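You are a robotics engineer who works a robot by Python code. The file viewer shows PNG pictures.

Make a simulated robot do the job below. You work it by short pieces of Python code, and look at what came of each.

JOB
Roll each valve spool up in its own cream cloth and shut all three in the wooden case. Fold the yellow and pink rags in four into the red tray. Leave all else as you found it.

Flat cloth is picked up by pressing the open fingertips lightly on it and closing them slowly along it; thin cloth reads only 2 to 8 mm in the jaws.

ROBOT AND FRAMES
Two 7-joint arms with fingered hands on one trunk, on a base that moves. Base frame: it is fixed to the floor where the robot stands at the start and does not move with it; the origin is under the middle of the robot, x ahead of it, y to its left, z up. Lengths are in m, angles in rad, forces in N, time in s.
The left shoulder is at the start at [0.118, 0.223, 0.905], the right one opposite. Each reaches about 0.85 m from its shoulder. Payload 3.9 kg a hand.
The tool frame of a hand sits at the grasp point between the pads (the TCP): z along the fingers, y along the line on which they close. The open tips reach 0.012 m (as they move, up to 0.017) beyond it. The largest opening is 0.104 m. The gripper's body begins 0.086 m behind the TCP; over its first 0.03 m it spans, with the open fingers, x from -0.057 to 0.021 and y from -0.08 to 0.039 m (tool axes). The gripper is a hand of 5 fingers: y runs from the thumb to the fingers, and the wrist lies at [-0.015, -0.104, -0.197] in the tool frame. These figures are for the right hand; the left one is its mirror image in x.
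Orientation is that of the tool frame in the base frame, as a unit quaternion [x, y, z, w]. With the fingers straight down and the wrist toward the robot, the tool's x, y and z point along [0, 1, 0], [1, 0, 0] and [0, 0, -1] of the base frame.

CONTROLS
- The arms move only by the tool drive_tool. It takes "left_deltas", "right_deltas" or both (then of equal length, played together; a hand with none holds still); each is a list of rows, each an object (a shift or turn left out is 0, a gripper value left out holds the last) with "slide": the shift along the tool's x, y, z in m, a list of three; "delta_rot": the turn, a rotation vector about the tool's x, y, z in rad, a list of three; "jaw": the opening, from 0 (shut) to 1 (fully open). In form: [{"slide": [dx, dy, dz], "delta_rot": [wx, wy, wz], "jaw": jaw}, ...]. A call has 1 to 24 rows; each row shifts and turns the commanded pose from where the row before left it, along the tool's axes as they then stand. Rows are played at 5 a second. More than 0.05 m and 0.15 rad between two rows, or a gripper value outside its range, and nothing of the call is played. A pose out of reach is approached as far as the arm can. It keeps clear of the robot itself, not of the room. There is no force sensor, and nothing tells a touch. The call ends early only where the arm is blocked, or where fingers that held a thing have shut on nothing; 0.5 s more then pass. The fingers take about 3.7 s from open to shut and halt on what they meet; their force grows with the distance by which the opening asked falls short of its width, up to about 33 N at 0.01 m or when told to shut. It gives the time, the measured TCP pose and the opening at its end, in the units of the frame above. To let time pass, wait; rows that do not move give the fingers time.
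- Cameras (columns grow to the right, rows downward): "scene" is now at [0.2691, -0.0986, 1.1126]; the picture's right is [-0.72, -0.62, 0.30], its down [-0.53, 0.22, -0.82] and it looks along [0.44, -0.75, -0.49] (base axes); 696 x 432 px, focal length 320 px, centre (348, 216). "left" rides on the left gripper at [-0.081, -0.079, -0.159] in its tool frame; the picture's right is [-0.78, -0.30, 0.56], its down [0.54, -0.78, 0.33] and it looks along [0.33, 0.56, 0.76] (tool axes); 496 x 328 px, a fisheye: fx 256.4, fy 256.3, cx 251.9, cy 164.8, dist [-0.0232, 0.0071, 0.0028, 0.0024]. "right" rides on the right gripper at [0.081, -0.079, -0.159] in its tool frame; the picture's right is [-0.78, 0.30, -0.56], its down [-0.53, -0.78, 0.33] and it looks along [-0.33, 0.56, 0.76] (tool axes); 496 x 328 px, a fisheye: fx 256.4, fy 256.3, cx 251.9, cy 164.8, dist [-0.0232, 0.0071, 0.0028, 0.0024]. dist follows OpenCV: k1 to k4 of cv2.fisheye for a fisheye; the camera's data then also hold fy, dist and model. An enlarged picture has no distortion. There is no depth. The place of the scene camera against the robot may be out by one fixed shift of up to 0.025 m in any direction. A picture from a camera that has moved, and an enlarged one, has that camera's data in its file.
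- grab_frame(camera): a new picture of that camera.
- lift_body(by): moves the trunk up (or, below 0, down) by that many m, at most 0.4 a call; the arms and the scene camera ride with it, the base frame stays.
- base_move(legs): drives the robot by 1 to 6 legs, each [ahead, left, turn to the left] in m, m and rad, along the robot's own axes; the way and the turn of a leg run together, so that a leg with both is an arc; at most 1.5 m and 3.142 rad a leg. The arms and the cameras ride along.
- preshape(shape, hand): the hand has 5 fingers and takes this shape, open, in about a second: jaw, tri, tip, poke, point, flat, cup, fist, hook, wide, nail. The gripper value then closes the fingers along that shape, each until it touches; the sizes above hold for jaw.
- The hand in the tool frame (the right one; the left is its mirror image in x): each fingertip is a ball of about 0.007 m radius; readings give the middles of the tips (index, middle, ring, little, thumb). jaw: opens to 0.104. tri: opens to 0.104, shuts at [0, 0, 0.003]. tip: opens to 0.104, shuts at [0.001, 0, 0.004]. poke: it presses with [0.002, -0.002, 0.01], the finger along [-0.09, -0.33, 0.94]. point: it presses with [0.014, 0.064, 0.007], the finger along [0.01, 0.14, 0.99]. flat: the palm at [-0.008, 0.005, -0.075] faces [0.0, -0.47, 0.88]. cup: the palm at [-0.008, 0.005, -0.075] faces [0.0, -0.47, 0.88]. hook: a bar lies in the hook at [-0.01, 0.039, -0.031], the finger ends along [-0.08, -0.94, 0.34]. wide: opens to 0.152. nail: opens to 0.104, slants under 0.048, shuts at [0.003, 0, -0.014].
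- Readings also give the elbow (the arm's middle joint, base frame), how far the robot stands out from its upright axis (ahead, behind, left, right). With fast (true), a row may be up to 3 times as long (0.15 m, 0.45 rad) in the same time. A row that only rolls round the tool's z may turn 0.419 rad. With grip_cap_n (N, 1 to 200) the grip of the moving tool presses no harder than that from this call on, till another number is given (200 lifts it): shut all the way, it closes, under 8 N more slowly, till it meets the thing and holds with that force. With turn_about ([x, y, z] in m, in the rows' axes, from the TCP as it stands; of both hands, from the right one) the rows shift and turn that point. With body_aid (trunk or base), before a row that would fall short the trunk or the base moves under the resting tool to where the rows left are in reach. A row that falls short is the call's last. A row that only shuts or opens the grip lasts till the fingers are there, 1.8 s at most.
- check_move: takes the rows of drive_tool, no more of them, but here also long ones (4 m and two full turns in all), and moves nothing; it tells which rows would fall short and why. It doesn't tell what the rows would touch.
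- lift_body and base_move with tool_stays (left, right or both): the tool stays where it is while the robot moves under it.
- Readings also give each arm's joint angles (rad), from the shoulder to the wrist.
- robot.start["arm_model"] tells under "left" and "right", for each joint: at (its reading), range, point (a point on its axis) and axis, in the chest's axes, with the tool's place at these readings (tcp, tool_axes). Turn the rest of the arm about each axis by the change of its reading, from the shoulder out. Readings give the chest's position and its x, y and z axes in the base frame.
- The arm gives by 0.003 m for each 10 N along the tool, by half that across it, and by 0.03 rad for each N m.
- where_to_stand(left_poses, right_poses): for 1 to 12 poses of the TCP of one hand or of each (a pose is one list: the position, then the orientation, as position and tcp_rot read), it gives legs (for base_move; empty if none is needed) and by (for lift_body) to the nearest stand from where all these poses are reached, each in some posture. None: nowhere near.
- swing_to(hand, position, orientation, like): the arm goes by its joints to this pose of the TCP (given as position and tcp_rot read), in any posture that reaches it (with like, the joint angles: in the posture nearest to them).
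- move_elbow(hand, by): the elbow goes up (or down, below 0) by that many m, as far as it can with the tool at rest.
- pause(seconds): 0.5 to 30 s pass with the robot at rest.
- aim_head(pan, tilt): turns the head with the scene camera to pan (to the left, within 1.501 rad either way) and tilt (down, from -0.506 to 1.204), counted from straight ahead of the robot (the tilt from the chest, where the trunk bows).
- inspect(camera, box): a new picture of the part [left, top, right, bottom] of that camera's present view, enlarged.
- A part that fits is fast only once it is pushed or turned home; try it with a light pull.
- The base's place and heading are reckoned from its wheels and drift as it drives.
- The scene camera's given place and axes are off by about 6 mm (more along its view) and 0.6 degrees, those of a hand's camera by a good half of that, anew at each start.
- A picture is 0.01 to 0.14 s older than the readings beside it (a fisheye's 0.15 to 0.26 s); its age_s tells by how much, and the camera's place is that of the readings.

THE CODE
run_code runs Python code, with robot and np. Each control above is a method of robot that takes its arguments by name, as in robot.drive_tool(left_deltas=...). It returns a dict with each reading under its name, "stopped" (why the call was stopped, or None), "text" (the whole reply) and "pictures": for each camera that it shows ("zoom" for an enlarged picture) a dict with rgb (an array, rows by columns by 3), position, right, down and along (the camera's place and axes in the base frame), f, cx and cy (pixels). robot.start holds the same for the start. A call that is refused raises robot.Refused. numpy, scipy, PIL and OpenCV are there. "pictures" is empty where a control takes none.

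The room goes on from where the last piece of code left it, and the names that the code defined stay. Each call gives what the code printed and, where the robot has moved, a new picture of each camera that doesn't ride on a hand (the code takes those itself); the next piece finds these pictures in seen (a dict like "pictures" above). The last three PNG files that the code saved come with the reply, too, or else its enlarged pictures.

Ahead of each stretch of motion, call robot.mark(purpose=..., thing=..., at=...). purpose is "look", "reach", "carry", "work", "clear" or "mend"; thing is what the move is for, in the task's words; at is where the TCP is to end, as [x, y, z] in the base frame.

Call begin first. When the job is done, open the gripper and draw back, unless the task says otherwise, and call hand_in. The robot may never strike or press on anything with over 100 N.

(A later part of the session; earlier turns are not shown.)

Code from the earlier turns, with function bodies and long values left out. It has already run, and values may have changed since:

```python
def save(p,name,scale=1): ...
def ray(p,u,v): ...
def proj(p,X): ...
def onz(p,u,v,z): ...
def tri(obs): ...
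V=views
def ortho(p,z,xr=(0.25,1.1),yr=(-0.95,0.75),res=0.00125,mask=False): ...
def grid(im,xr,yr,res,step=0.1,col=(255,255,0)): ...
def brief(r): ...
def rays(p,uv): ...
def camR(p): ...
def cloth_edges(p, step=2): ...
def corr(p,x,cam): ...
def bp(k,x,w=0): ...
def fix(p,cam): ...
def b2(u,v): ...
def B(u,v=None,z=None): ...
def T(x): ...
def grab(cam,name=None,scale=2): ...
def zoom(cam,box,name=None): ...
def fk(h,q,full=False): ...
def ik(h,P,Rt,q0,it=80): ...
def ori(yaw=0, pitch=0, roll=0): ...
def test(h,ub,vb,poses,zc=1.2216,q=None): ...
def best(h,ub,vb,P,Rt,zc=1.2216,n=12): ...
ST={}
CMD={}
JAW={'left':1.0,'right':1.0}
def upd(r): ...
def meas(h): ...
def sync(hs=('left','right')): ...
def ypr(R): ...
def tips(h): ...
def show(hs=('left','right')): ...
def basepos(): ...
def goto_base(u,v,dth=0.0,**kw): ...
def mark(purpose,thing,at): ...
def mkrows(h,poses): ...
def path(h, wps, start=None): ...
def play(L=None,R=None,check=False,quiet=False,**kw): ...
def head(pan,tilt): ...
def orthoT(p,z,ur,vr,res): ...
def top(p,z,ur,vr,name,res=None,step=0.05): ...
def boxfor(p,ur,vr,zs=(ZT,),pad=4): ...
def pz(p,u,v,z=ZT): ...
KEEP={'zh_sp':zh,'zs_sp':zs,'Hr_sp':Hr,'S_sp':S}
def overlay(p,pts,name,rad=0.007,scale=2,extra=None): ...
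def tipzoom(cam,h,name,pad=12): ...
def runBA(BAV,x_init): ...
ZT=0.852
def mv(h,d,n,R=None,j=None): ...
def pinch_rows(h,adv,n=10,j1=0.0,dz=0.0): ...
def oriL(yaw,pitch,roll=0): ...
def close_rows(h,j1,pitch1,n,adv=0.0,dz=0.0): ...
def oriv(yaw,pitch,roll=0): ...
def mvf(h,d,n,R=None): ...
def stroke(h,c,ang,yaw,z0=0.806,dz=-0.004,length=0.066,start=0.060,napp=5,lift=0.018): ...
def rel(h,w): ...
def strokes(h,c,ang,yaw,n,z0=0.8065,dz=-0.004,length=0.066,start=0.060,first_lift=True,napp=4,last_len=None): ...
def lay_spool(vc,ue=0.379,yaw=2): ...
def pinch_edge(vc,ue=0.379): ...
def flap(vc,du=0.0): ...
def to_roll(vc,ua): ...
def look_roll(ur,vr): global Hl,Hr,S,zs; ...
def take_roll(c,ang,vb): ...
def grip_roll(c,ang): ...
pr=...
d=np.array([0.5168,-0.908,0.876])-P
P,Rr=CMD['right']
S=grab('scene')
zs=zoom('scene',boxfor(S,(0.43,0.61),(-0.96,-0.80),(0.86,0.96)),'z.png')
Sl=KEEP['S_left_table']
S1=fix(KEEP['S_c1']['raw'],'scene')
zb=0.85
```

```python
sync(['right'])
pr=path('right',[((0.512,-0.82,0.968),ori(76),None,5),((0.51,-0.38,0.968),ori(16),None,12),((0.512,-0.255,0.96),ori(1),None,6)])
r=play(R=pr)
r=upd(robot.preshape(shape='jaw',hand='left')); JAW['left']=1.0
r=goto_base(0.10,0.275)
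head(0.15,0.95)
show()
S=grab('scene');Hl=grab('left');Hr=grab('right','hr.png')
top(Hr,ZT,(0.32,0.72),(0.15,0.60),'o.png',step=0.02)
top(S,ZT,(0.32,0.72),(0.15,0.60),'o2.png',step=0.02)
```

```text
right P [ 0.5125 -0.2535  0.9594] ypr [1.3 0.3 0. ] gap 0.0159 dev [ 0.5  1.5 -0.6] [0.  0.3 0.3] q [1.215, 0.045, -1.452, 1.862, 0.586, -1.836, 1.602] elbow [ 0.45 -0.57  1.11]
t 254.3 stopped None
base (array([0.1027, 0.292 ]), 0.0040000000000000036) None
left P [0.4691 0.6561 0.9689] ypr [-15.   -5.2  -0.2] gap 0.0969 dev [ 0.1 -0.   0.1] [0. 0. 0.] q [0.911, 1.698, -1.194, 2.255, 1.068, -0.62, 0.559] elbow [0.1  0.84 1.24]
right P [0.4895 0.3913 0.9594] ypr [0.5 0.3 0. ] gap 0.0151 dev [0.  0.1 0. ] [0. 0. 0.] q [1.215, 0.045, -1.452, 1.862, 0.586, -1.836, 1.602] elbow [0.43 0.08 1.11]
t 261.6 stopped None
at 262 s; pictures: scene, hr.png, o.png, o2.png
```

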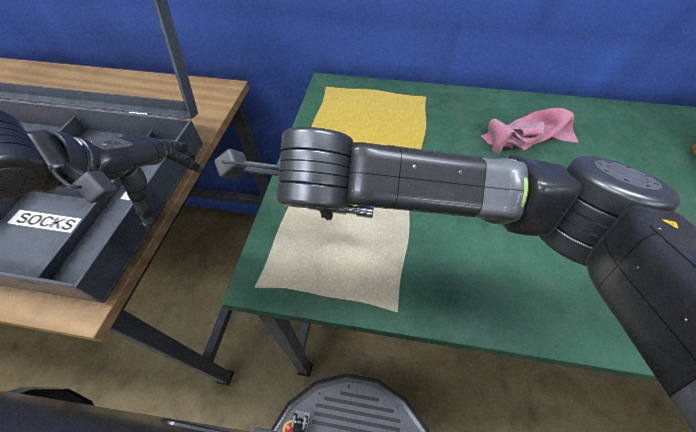

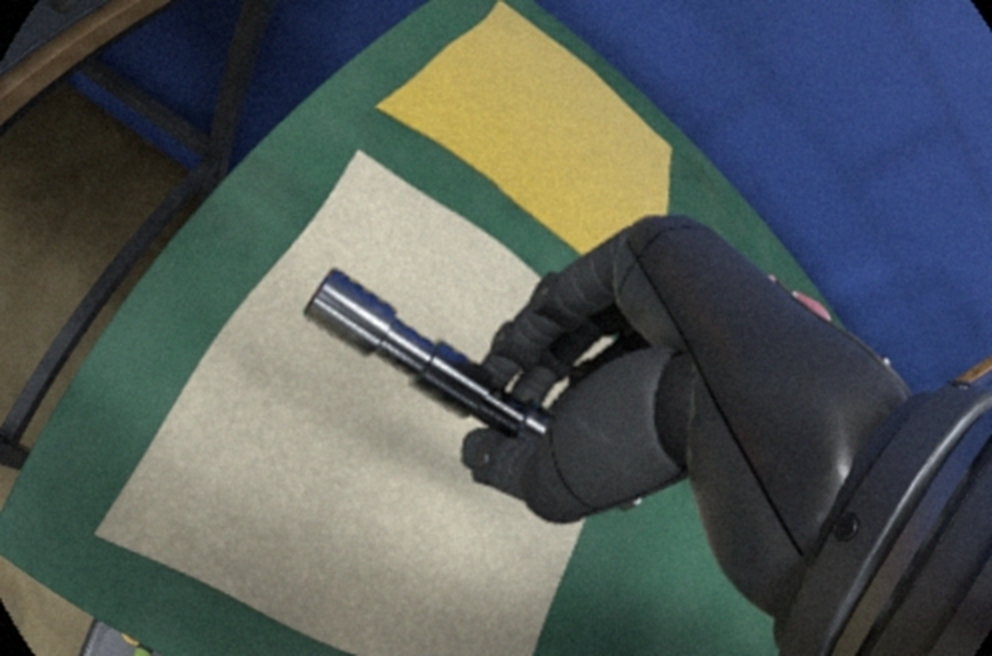

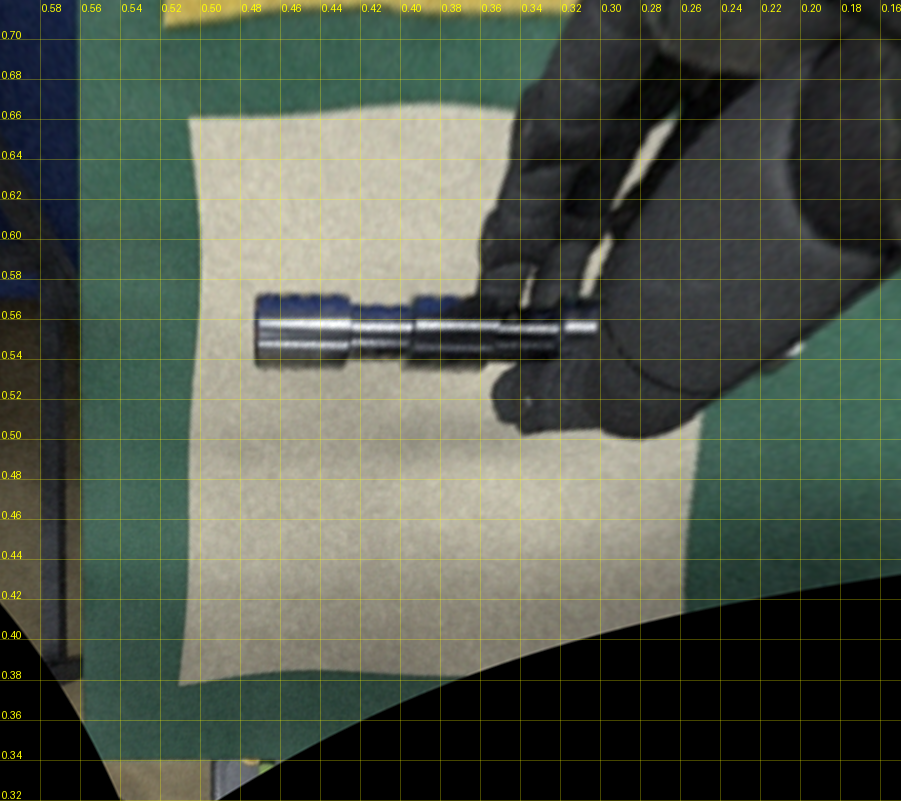

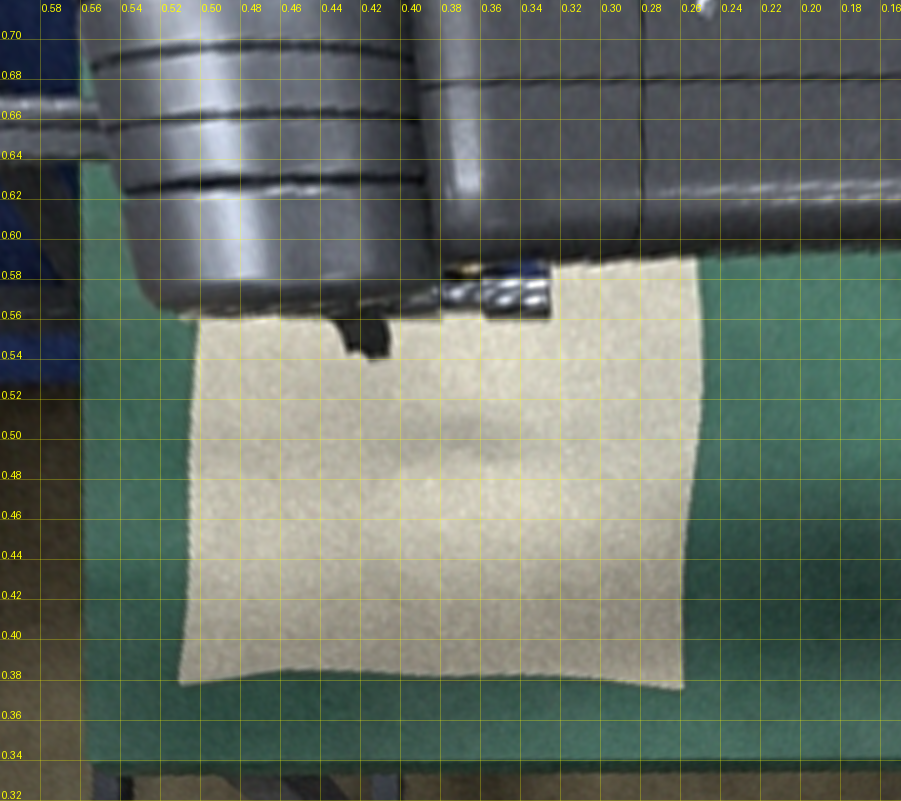

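```python
r=lay_spool(0.379,ue=0.382,yaw=1)
Hr=grab('right');top(Hr,ZT+0.009,(0.36,0.68),(0.22,0.54),'o.png',step=0.02)
pinch_edge(0.380,ue=0.382)
Hr=grab('right','hr.png');Hl=grab('left','hl.png')
```

```text
left P [0.4469 0.5894 0.95  ] ypr [-18.   -2.8   0. ] gap 0.0473 dev [-0.1  0.4  0. ] [0.  0.1 0. ] q [0.885, 1.573, -1.206, 2.398, 0.838, -0.787, 0.784] elbow [0.14 0.84 1.22]
right P [0.4922 0.3788 0.865 ] ypr [-0.1 -0.2 -0.1] gap 0.031 dev [ 0.2 -0.2  0.5] [-0.1 -0.2 -0.1] q [1.079, 0.098, -1.597, 1.784, 0.417, -1.669, 1.646] elbow [0.4  0.06 1.06]
t 265.4 stopped None
left rows 18 max step 0.017 rot 0.011
right rows 18 max step 0.019 rot 0.071
every row is in reach
left fingertips at the last pose, as now bent (base frame): [[0.381, 0.511, 0.855], [0.386, 0.527, 0.855], [0.39, 0.543, 0.859], [0.394, 0.558, 0.871], [0.323, 0.531, 0.854]]
right fingertips at the last pose, as now bent (base frame): [[0.39, 0.364, 0.855], [0.399, 0.35, 0.855], [0.407, 0.335, 0.858], [0.416, 0.323, 0.871], [0.353, 0.336, 0.854]]
left P [0.4224 0.4681 0.8628] ypr [-22.   -2.    0.2] gap 0.047 dev [-0.6 -0.9  4.5] [ 0.1 -0.1  0. ] q [0.719, 1.121, -1.353, 2.403, 0.314, -1.075, 1.075] elbow [0.22 0.8  1.1 ]
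right P [0.4173 0.2916 0.8626] ypr [22.  -1.8  0.5] gap 0.0447 dev [-1.7  0.6  4.3] [0.4 0.4 0. ] q [1.084, 0.482, -1.745, 2.248, 0.3, -1.459, 1.482] elbow [ 0.38 -0.06  1.08]
t 269.5 stopped None
left P [0.4231 0.4683 0.8603] ypr [-22.2  -5.3  -0.1] gap 0.0058 dev [ 0.1 -0.7  2.7] [-0.2 -0.3 -0.2] q [0.67, 1.143, -1.351, 2.405, 0.209, -1.014, 1.119] elbow [0.21 0.81 1.1 ]
right P [0.4179 0.2916 0.8601] ypr [22.  -5.   0.1] gap 0.0067 dev [-1.1  0.6  2.5] [0.1 0.1 0. ] q [1.059, 0.489, -1.772, 2.26, 0.199, -1.464, 1.503] elbow [ 0.37 -0.07  1.07]
t 273.0 stopped None
left P [0.4305 0.469  0.8891] ypr [-22.2  -4.9  -0. ] gap 0.0058 dev [-0.5 -0.  -0.5] [-0.   0.1 -0.2] q [0.742, 1.159, -1.311, 2.449, 0.335, -1.065, 1.075] elbow [0.22 0.81 1.11]
right P [0.4267 0.2915 0.8888] ypr [21.9 -4.8  0.1] gap 0.0041 dev [-0.3  0.5 -0.8] [ 0.1  0.2 -0.1] q [1.107, 0.49, -1.707, 2.297, 0.291, -1.504, 1.471] elbow [ 0.38 -0.07  1.08]
t 274.4 stopped None
at 275 s; pictures: scene, o.png, hr.png, hl.png
```

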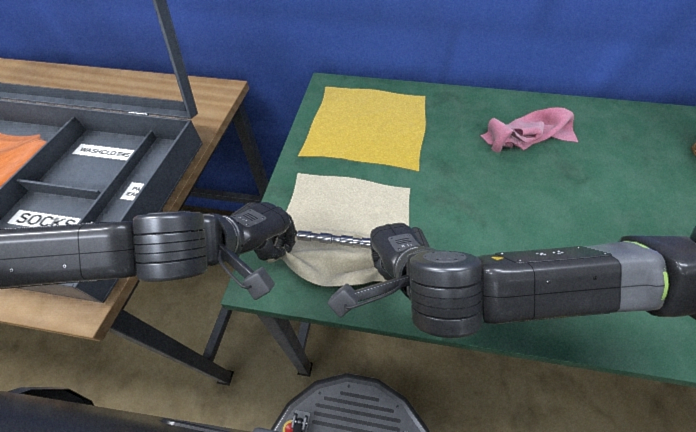

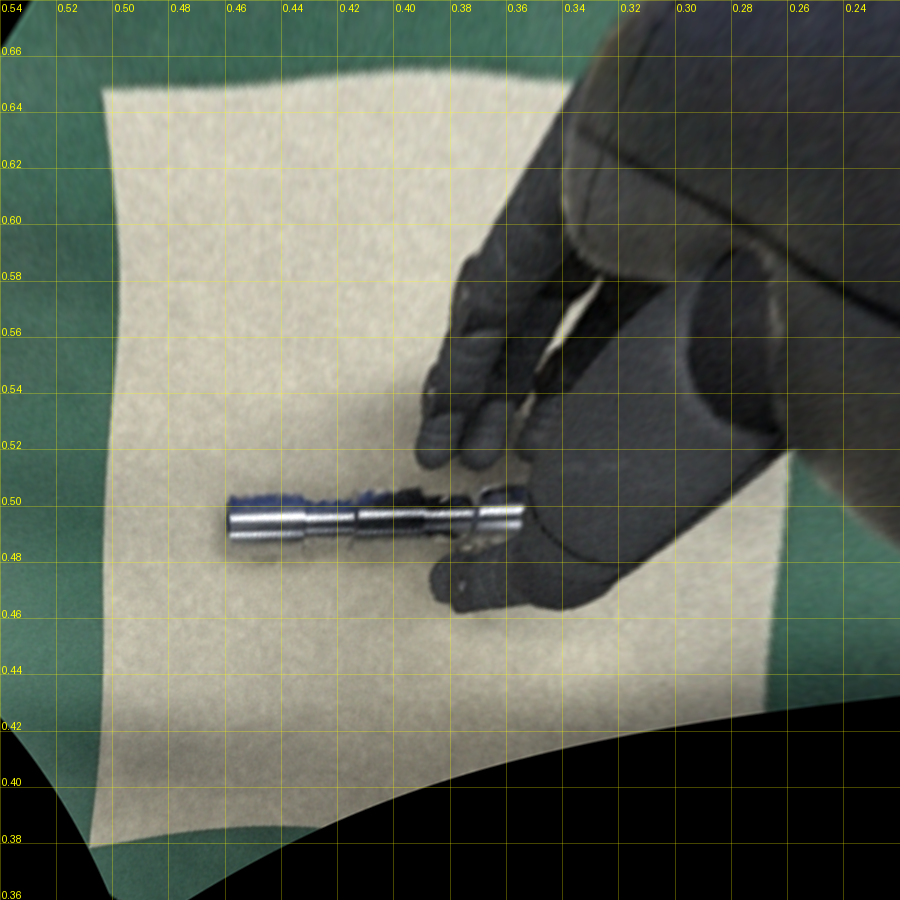

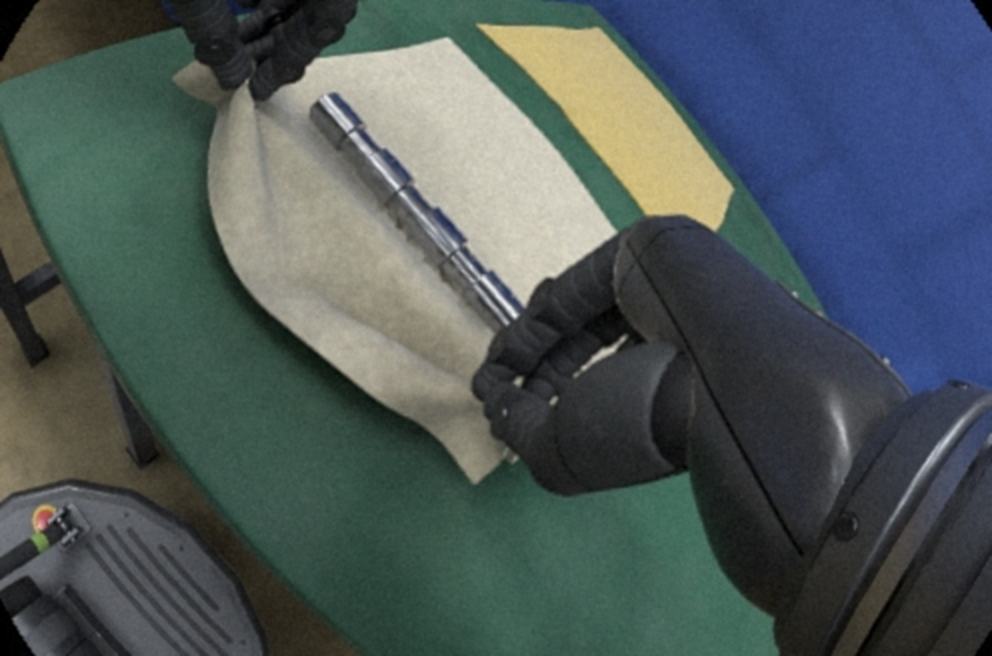

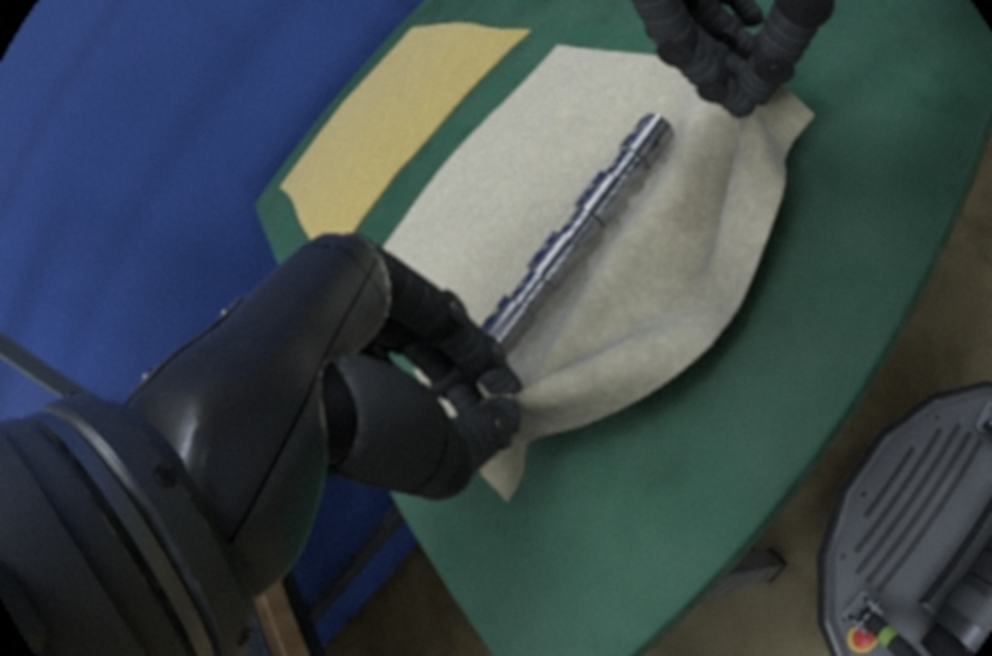

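```python
vc=0.380;a=0.099;du=0.002
pl=path('left',[((0.462+du,vc+a,0.906),oriv(-22,2),0,5),((0.497+du,vc+a,0.907),oriv(-22,10),0,4),((0.524+du,vc+a,0.892),oriv(-22,18),0,4),((0.531+du,vc+a,0.868),oriv(-22,18),0,4)])
pr=path('right',[((0.459+du,vc-a,0.905),oriv(22,2),0,5),((0.495+du,vc-a,0.906),oriv(22,10),0,4),((0.522+du,vc-a,0.891),oriv(22,18),0,4),((0.529+du,vc-a,0.868),oriv(22,18),0,4)])
r=play(L=pl,R=pr)
Hr=grab('right','hr.png')
look_roll((0.44,0.68),(0.22,0.54))
```

```text
left P [0.5338 0.4784 0.867 ] ypr [-23.2  16.4  -7.1] gap 0.0055 dev [ 0.8 -0.6 -1. ] [-0.2 -0.2 -0.1] q [1.023, 0.885, -1.283, 1.843, 1.096, -1.15, 0.593] elbow [0.31 0.76 1.11]
right P [0.5317 0.2819 0.8663] ypr [23.1 16.8  7.1] gap 0.0038 dev [ 0.7  0.9 -1.7] [0.1 0.2 0. ] q [1.223, 0.459, -1.552, 1.726, 1.007, -1.182, 0.99] elbow [ 0.4  -0.05  1.12]
t 282.1 stopped None
at 283 s; pictures: scene, hr.png, z.png, o.png
```

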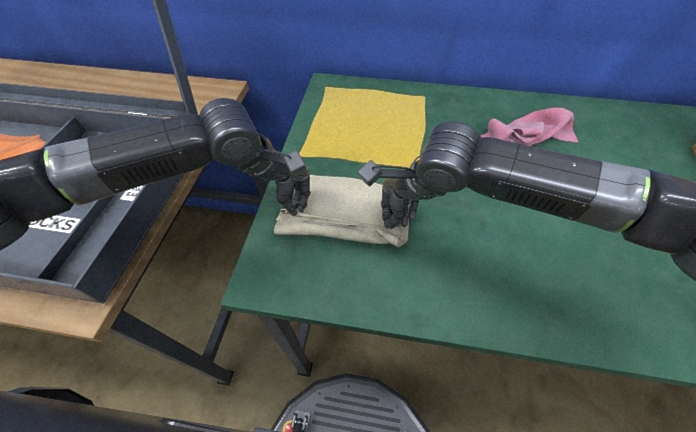

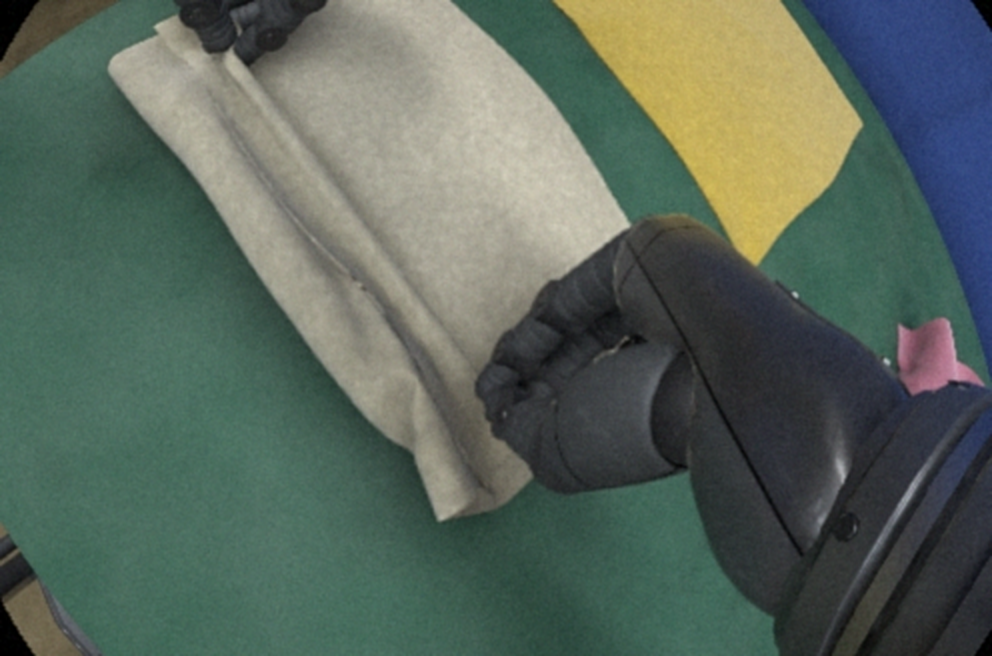

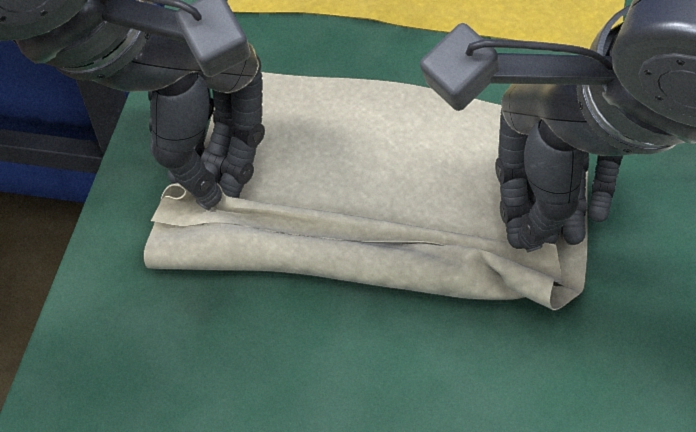

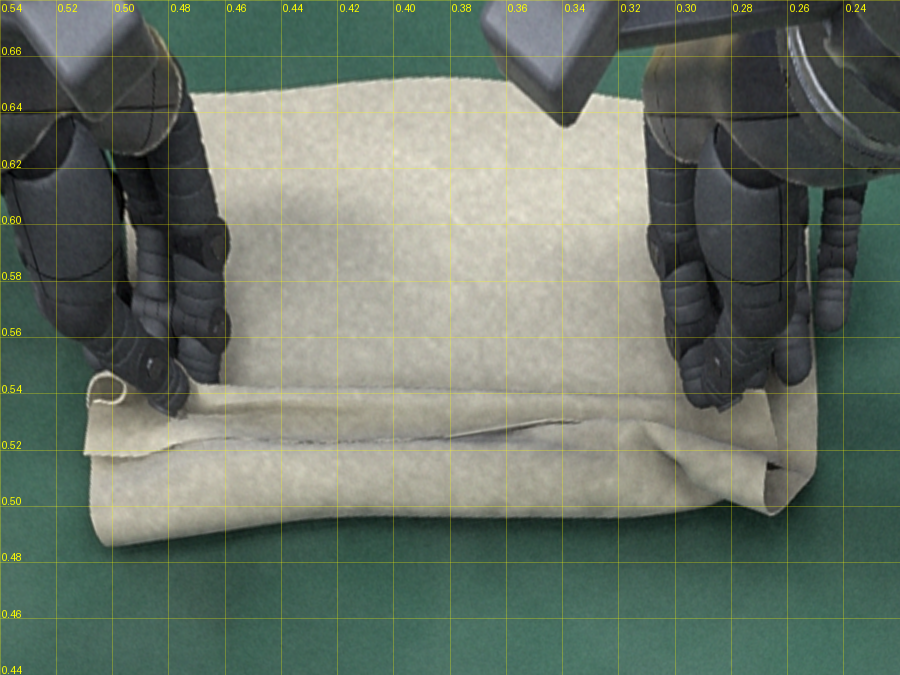

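```python
mark('clear','edge of the third cream cloth',(0.535,0.276,0.915))
pl=path('left',[((0.533+du,vc+a,0.870),oriv(-22,18),0.25,4),((0.535+du,vc+a+0.005,0.915),oriv(-22,12),0.45,4)])
pr=path('right',[((0.531+du,vc-a,0.870),oriv(22,18),0.25,4),((0.532+du,vc-a-0.005,0.915),oriv(22,12),0.45,4)])
r=play(L=pl,R=pr)
Hr=grab('right','hr.png');Hl=grab('left','hl.png')
look_roll((0.44,0.68),(0.22,0.54))
import shutil; shutil.copy('hl.png','hl2.png')
```

```text
left P [0.5373 0.4839 0.9142] ypr [-22.3  11.   -4.4] gap 0.0449 dev [ 0.3 -0.1 -0.8] [ 0.1 -0.2  0.1] q [1.065, 0.948, -1.234, 1.969, 1.059, -1.183, 0.642] elbow [0.3  0.77 1.13]
right P [0.5341 0.2762 0.913 ] ypr [22.4 11.3  4.8] gap 0.0455 dev [ 0.1  0.2 -2. ] [ 0.1  0.3 -0.1] q [1.281, 0.506, -1.517, 1.862, 0.949, -1.25, 1.054] elbow [ 0.4  -0.07  1.14]
t 286.1 stopped None
at 286 s; pictures: scene, z.png, o.png, hl2.png
```

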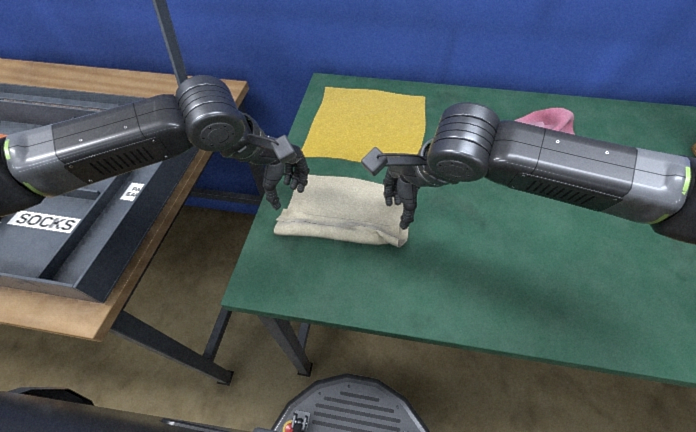

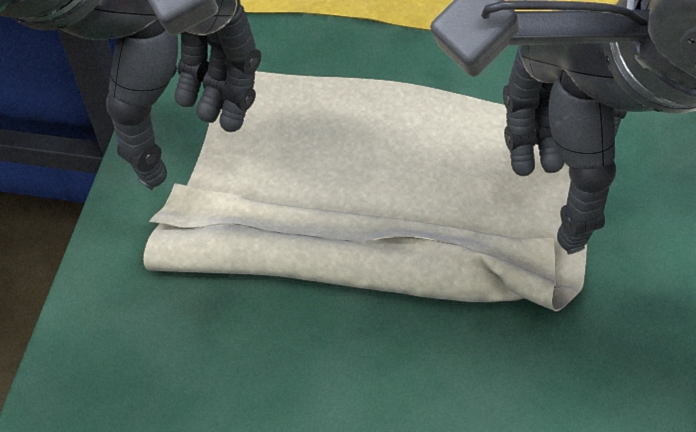

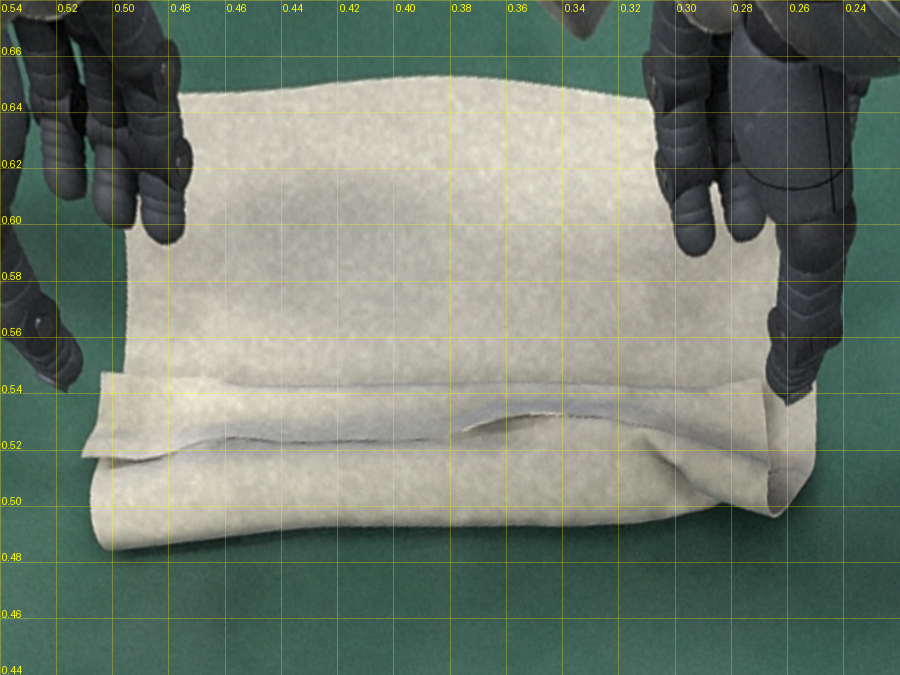

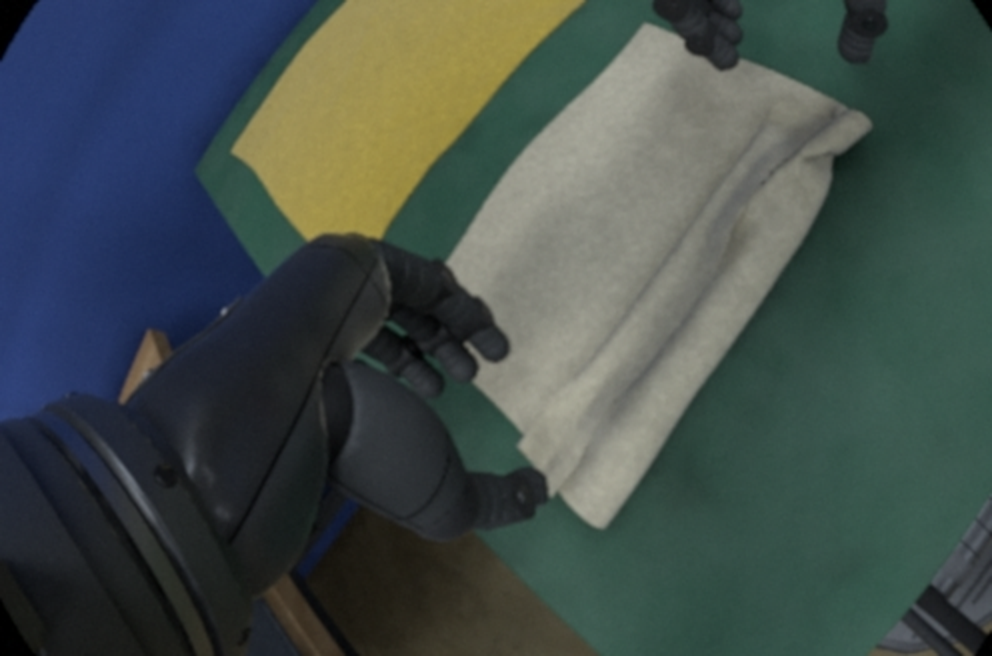

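```python
to_roll(0.380,0.507)
pl=strokes('left',(0.507,0.380),2,-17,1,z0=0.803,dz=-0.003,length=0.060,first_lift=False,napp=8)
r=play(L=pl,check=True)
if 'every row' in r['text']:
    r=play(L=pl);print(tips('left')[:,2])
    Hr=grab('right','hr.png')
    look_roll((0.46,0.70),(0.22,0.54))
```

```text
left P [0.4516 0.3853 0.9053] ypr [-20.1 -23.8   0.2] gap 0.0841 dev [-0.4  0.3  0.3] [0.2 0.1 0. ] q [0.585, 0.88, -1.347, 2.438, -0.244, -1.204, 1.253] elbow [0.24 0.76 1.04]
right P [0.5594 0.1802 0.9406] ypr [25.  -4.8  0.1] gap 0.0513 dev [-0.6  0.2  0.6] [-0.   0.3 -0. ] q [1.264, 0.855, -1.506, 2.082, 0.719, -1.04, 0.97] elbow [ 0.34 -0.16  1.15]
t 289.2 stopped None
left rows 17 max step 0.016 rot 0.016
every row is in reach
left fingertips at the last pose, as now bent (base frame): [[0.518, 0.424, 0.864], [0.531, 0.446, 0.86], [0.524, 0.468, 0.859], [0.505, 0.493, 0.865], [0.466, 0.397, 0.866]]
left P [0.5066 0.3805 0.801 ] ypr [-17.1 -27.9   0.2] gap 0.096 dev [-0.4  0.5  1. ] [0.2 0.1 0. ] q [0.494, 0.75, -1.386, 2.007, -0.552, -0.956, 1.489] elbow [0.24 0.73 1.  ]
t 294.1 stopped None
[0.8679 0.8682 0.8677 0.8688 0.8694]
at 294 s; pictures: scene, hr.png, z.png, o.png
```

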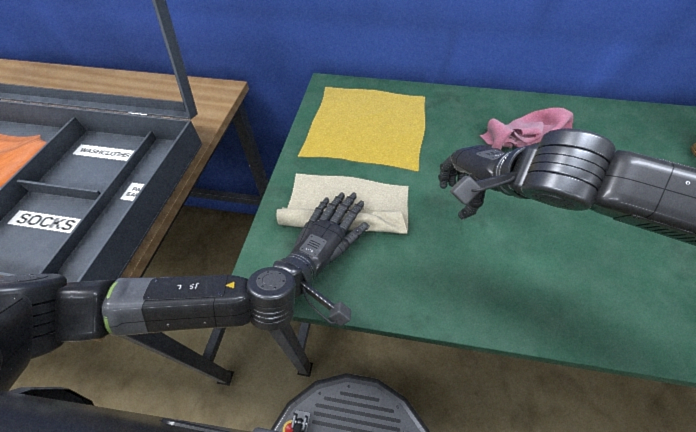

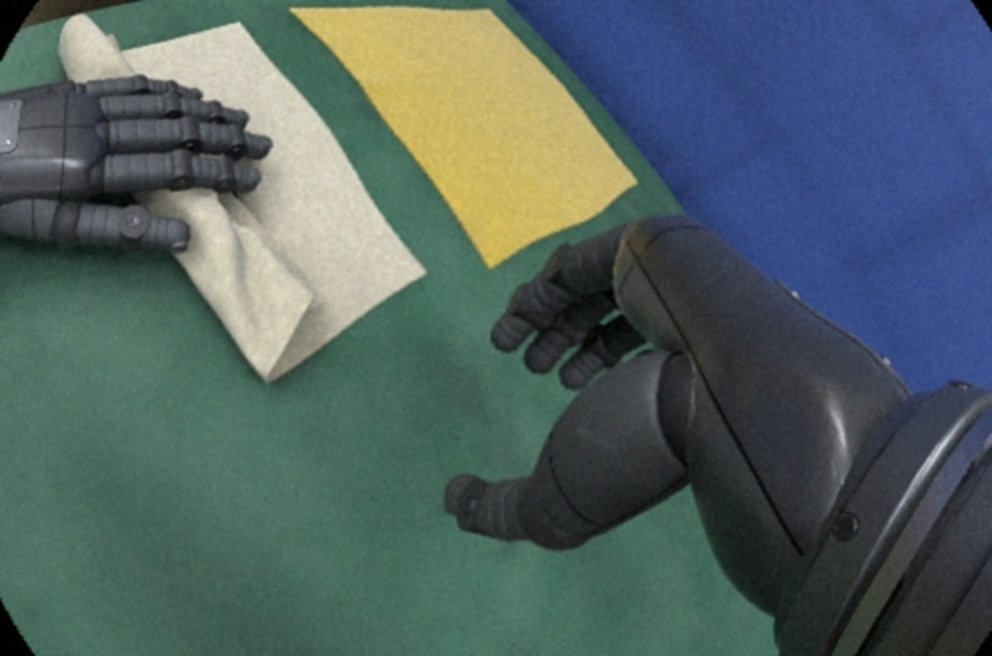

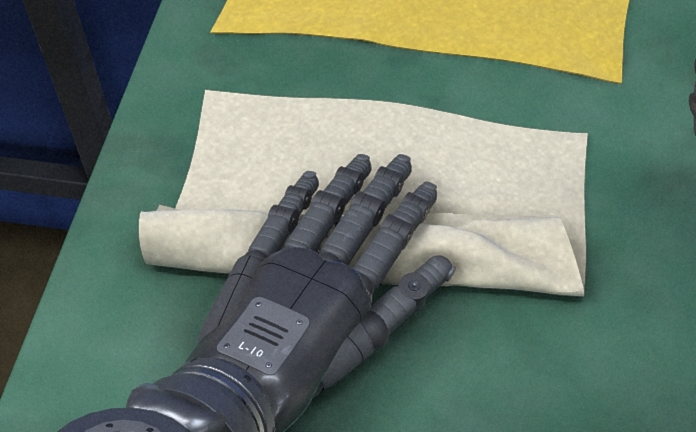

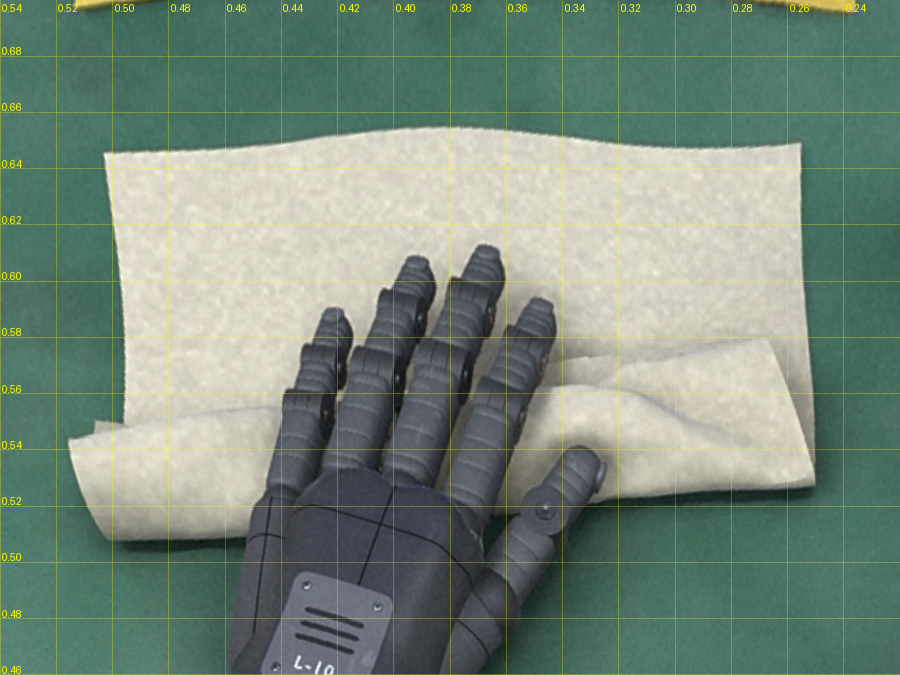

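```python
pl=strokes('left',(0.535,0.381),3,-16,1,z0=0.803,dz=-0.003,length=0.062,napp=3)
r=play(L=pl)
Hr=grab('right','hr.png')
look_roll((0.48,0.72),(0.22,0.54))
```

```text
left P [0.5371 0.381  0.8006] ypr [-16.1 -28.   -0.3] gap 0.096 dev [ 0.1 -0.1  0.6] [-0.2  0.1 -0.2] q [0.543, 0.721, -1.367, 1.934, -0.496, -0.916, 1.485] elbow [0.25 0.72 1.  ]
t 297.6 stopped None
at 298 s; pictures: scene, hr.png, z.png, o.png
```

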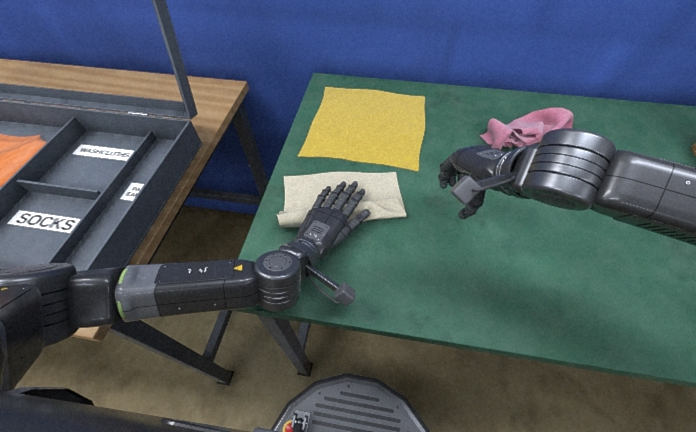

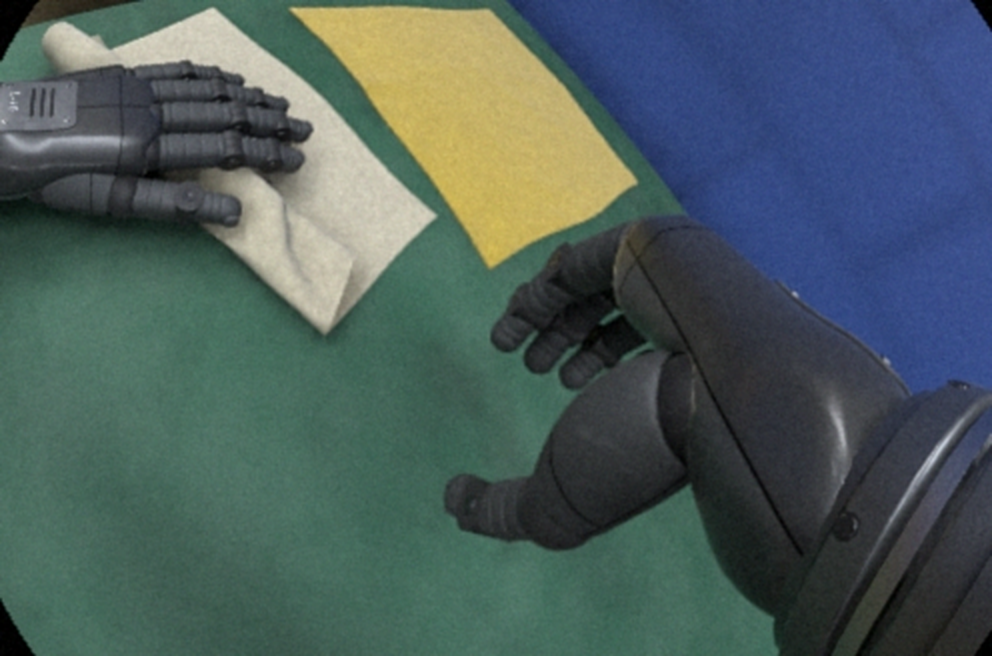

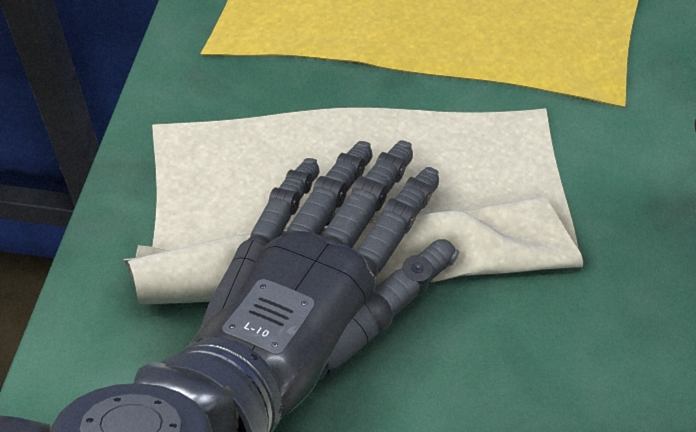

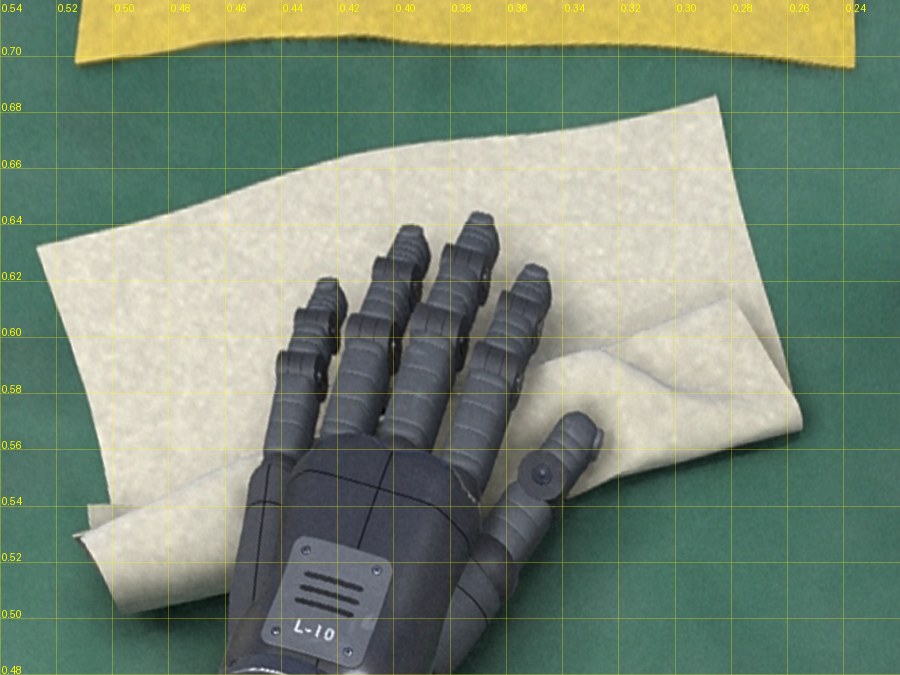

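```python
mark('mend','third spool in its cloth, rolling',(0.495,0.375,0.826))
P=CMD['left'][0]
pl=rel('left',[(P+[-0.006,0,0.024],None,None,3),((0.49,0.375,0.827),ori(-3,-28),None,4)])
r=play(L=pl)
Hr=grab('right');a=zoom('right',[10,0,230,180],'a.png')
look_roll((0.48,0.72),(0.22,0.56))
```

```text
left P [0.4897 0.3749 0.828 ] ypr [ -3.1 -27.8   0. ] gap 0.096 dev [-0.3 -0.1  1. ] [ 0.   0.2 -0.1] q [0.44, 0.628, -1.36, 2.101, -0.576, -1.337, 1.463] elbow [0.23 0.69 0.97]
t 299.8 stopped None
at 300 s; pictures: scene, a.png, z.png, o.png
```

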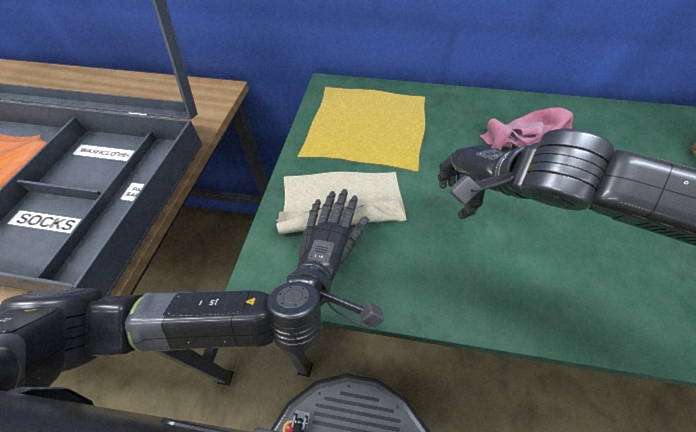

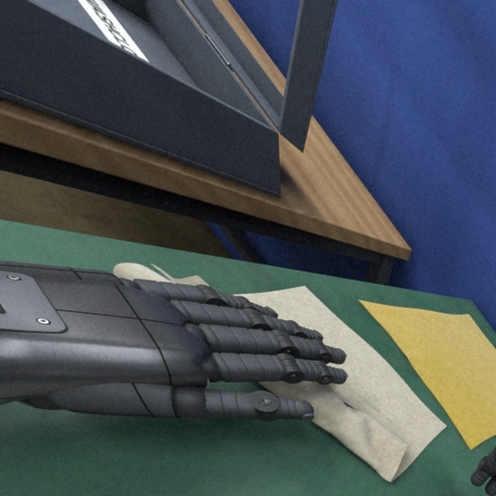

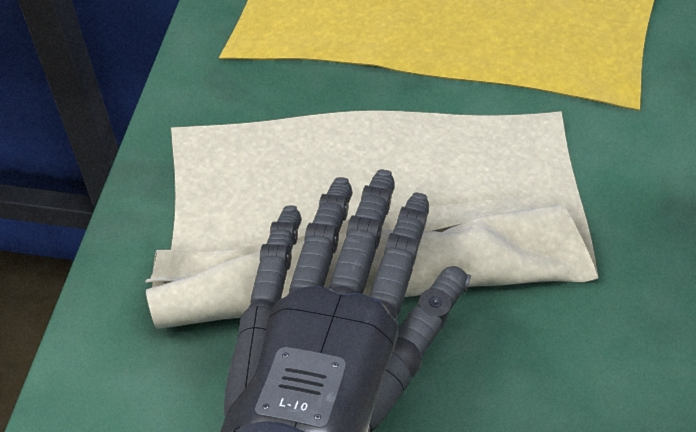

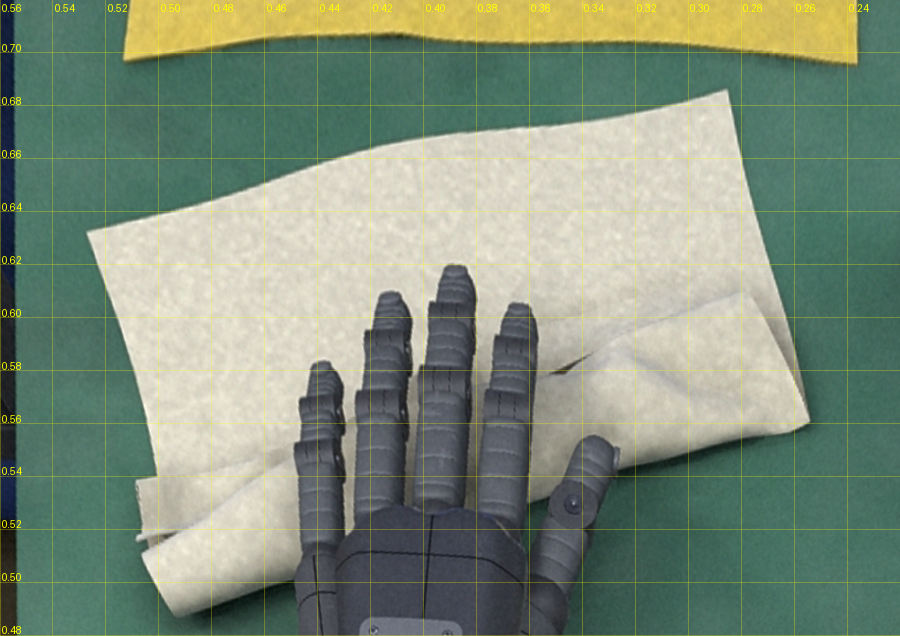

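```python
mark('work','third spool in its cloth, rolling',(0.543,0.39,0.80))
def one_stroke(c,ang,z0=0.803,dz=-0.003,length=0.062,start=0.060,napp=2,lat=0.0,ryaw=-19):
    e=np.array([np.cos(np.radians(ang)),np.sin(np.radians(ang)),0]);l=np.array([-e[1],e[0],0]);c=np.array([c[0],c[1],0])+lat*l;R=ori(ang+ryaw,-28);p0=c-start*e
    play(L=rel('left',[(p0+[0,0,0.818],R,None,napp),(p0+0.001*e+[0,0,z0],R,None,3),(p0+length*e+[0,0,z0+dz],R,None,8)]))
    play(L=rel('left',[(p0+length*e+[0,0,0.819],R,None,2),(p0+(length/2+0.004)*e+[0,0,0.822],R,None,3)]))
one_stroke((0.539,0.385),17,z0=0.8025,lat=0.005)
look_roll((0.48,0.72),(0.22,0.56))
```

```text
left P [0.5388 0.3894 0.8011] ypr [ -2.3 -28.1   0.1] gap 0.0 dev [-0.7 -0.9  1.6] [ 0.1 -0.1 -0.2] q [0.49, 0.618, -1.328, 1.925, -0.538, -1.197, 1.522] elbow [0.25 0.69 0.98]
t 302.9 stopped None
left P [0.5135 0.3827 0.8229] ypr [ -2.2 -27.8   0.1] gap 0.0 dev [-0.1  0.3  0.9] [ 0.1  0.2 -0.1] q [0.475, 0.628, -1.339, 2.044, -0.536, -1.297, 1.477] elbow [0.24 0.69 0.98]
t 304.4 stopped None
at 305 s; pictures: scene, z.png, o.png
```

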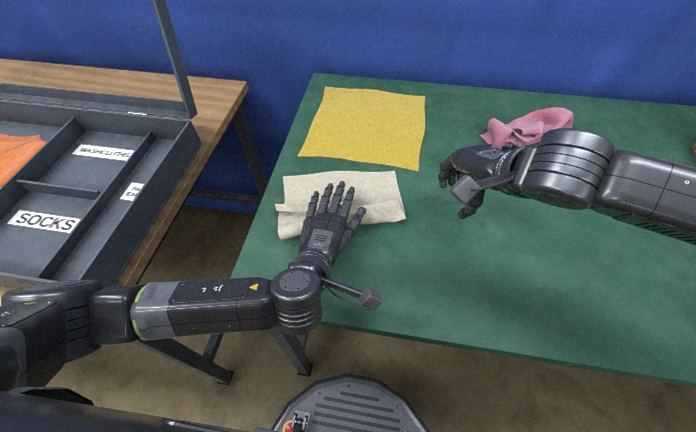

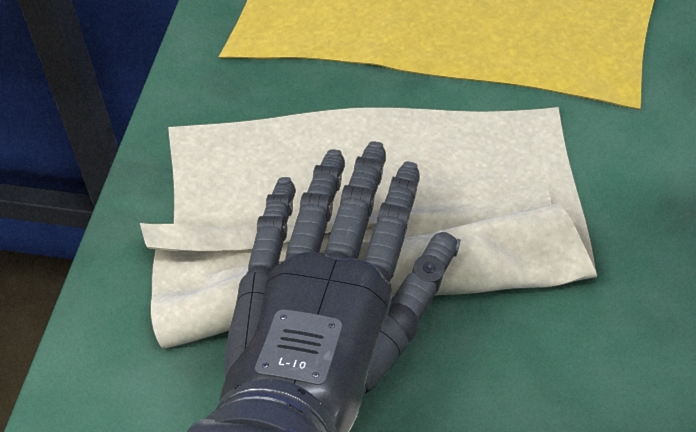

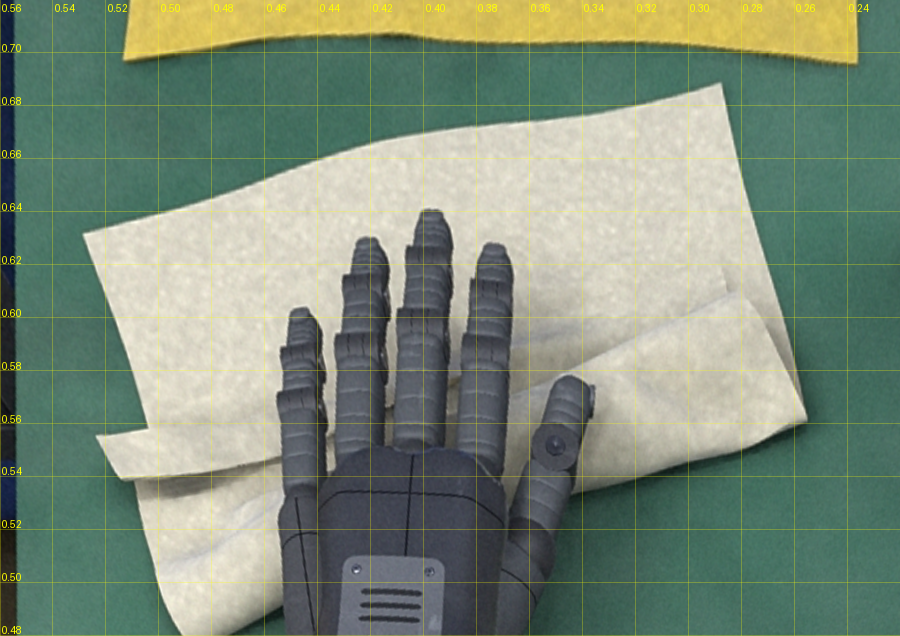

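```python
mark('mend','third spool in its cloth',(0.46,0.45,0.90))
r=play(L=rel('left',[((0.50,0.39,0.85),ori(-3,-27),None,3),((0.455,0.47,0.90),ori(-12,-22),None,6)]))
Hr=grab('right');a=zoom('right',[10,0,230,200],'a.png')
look_roll((0.45,0.72),(0.22,0.56))
```

```text
left P [0.4546 0.4711 0.9004] ypr [-12.2 -22.   -0.2] gap 0.0 dev [-0.4  1.1  0.4] [-0.2  0.  -0.2] q [0.511, 1.136, -1.264, 2.464, -0.236, -1.101, 1.396] elbow [0.2  0.81 1.09]
t 307.0 stopped None
at 307 s; pictures: scene, a.png, z.png, o.png
```

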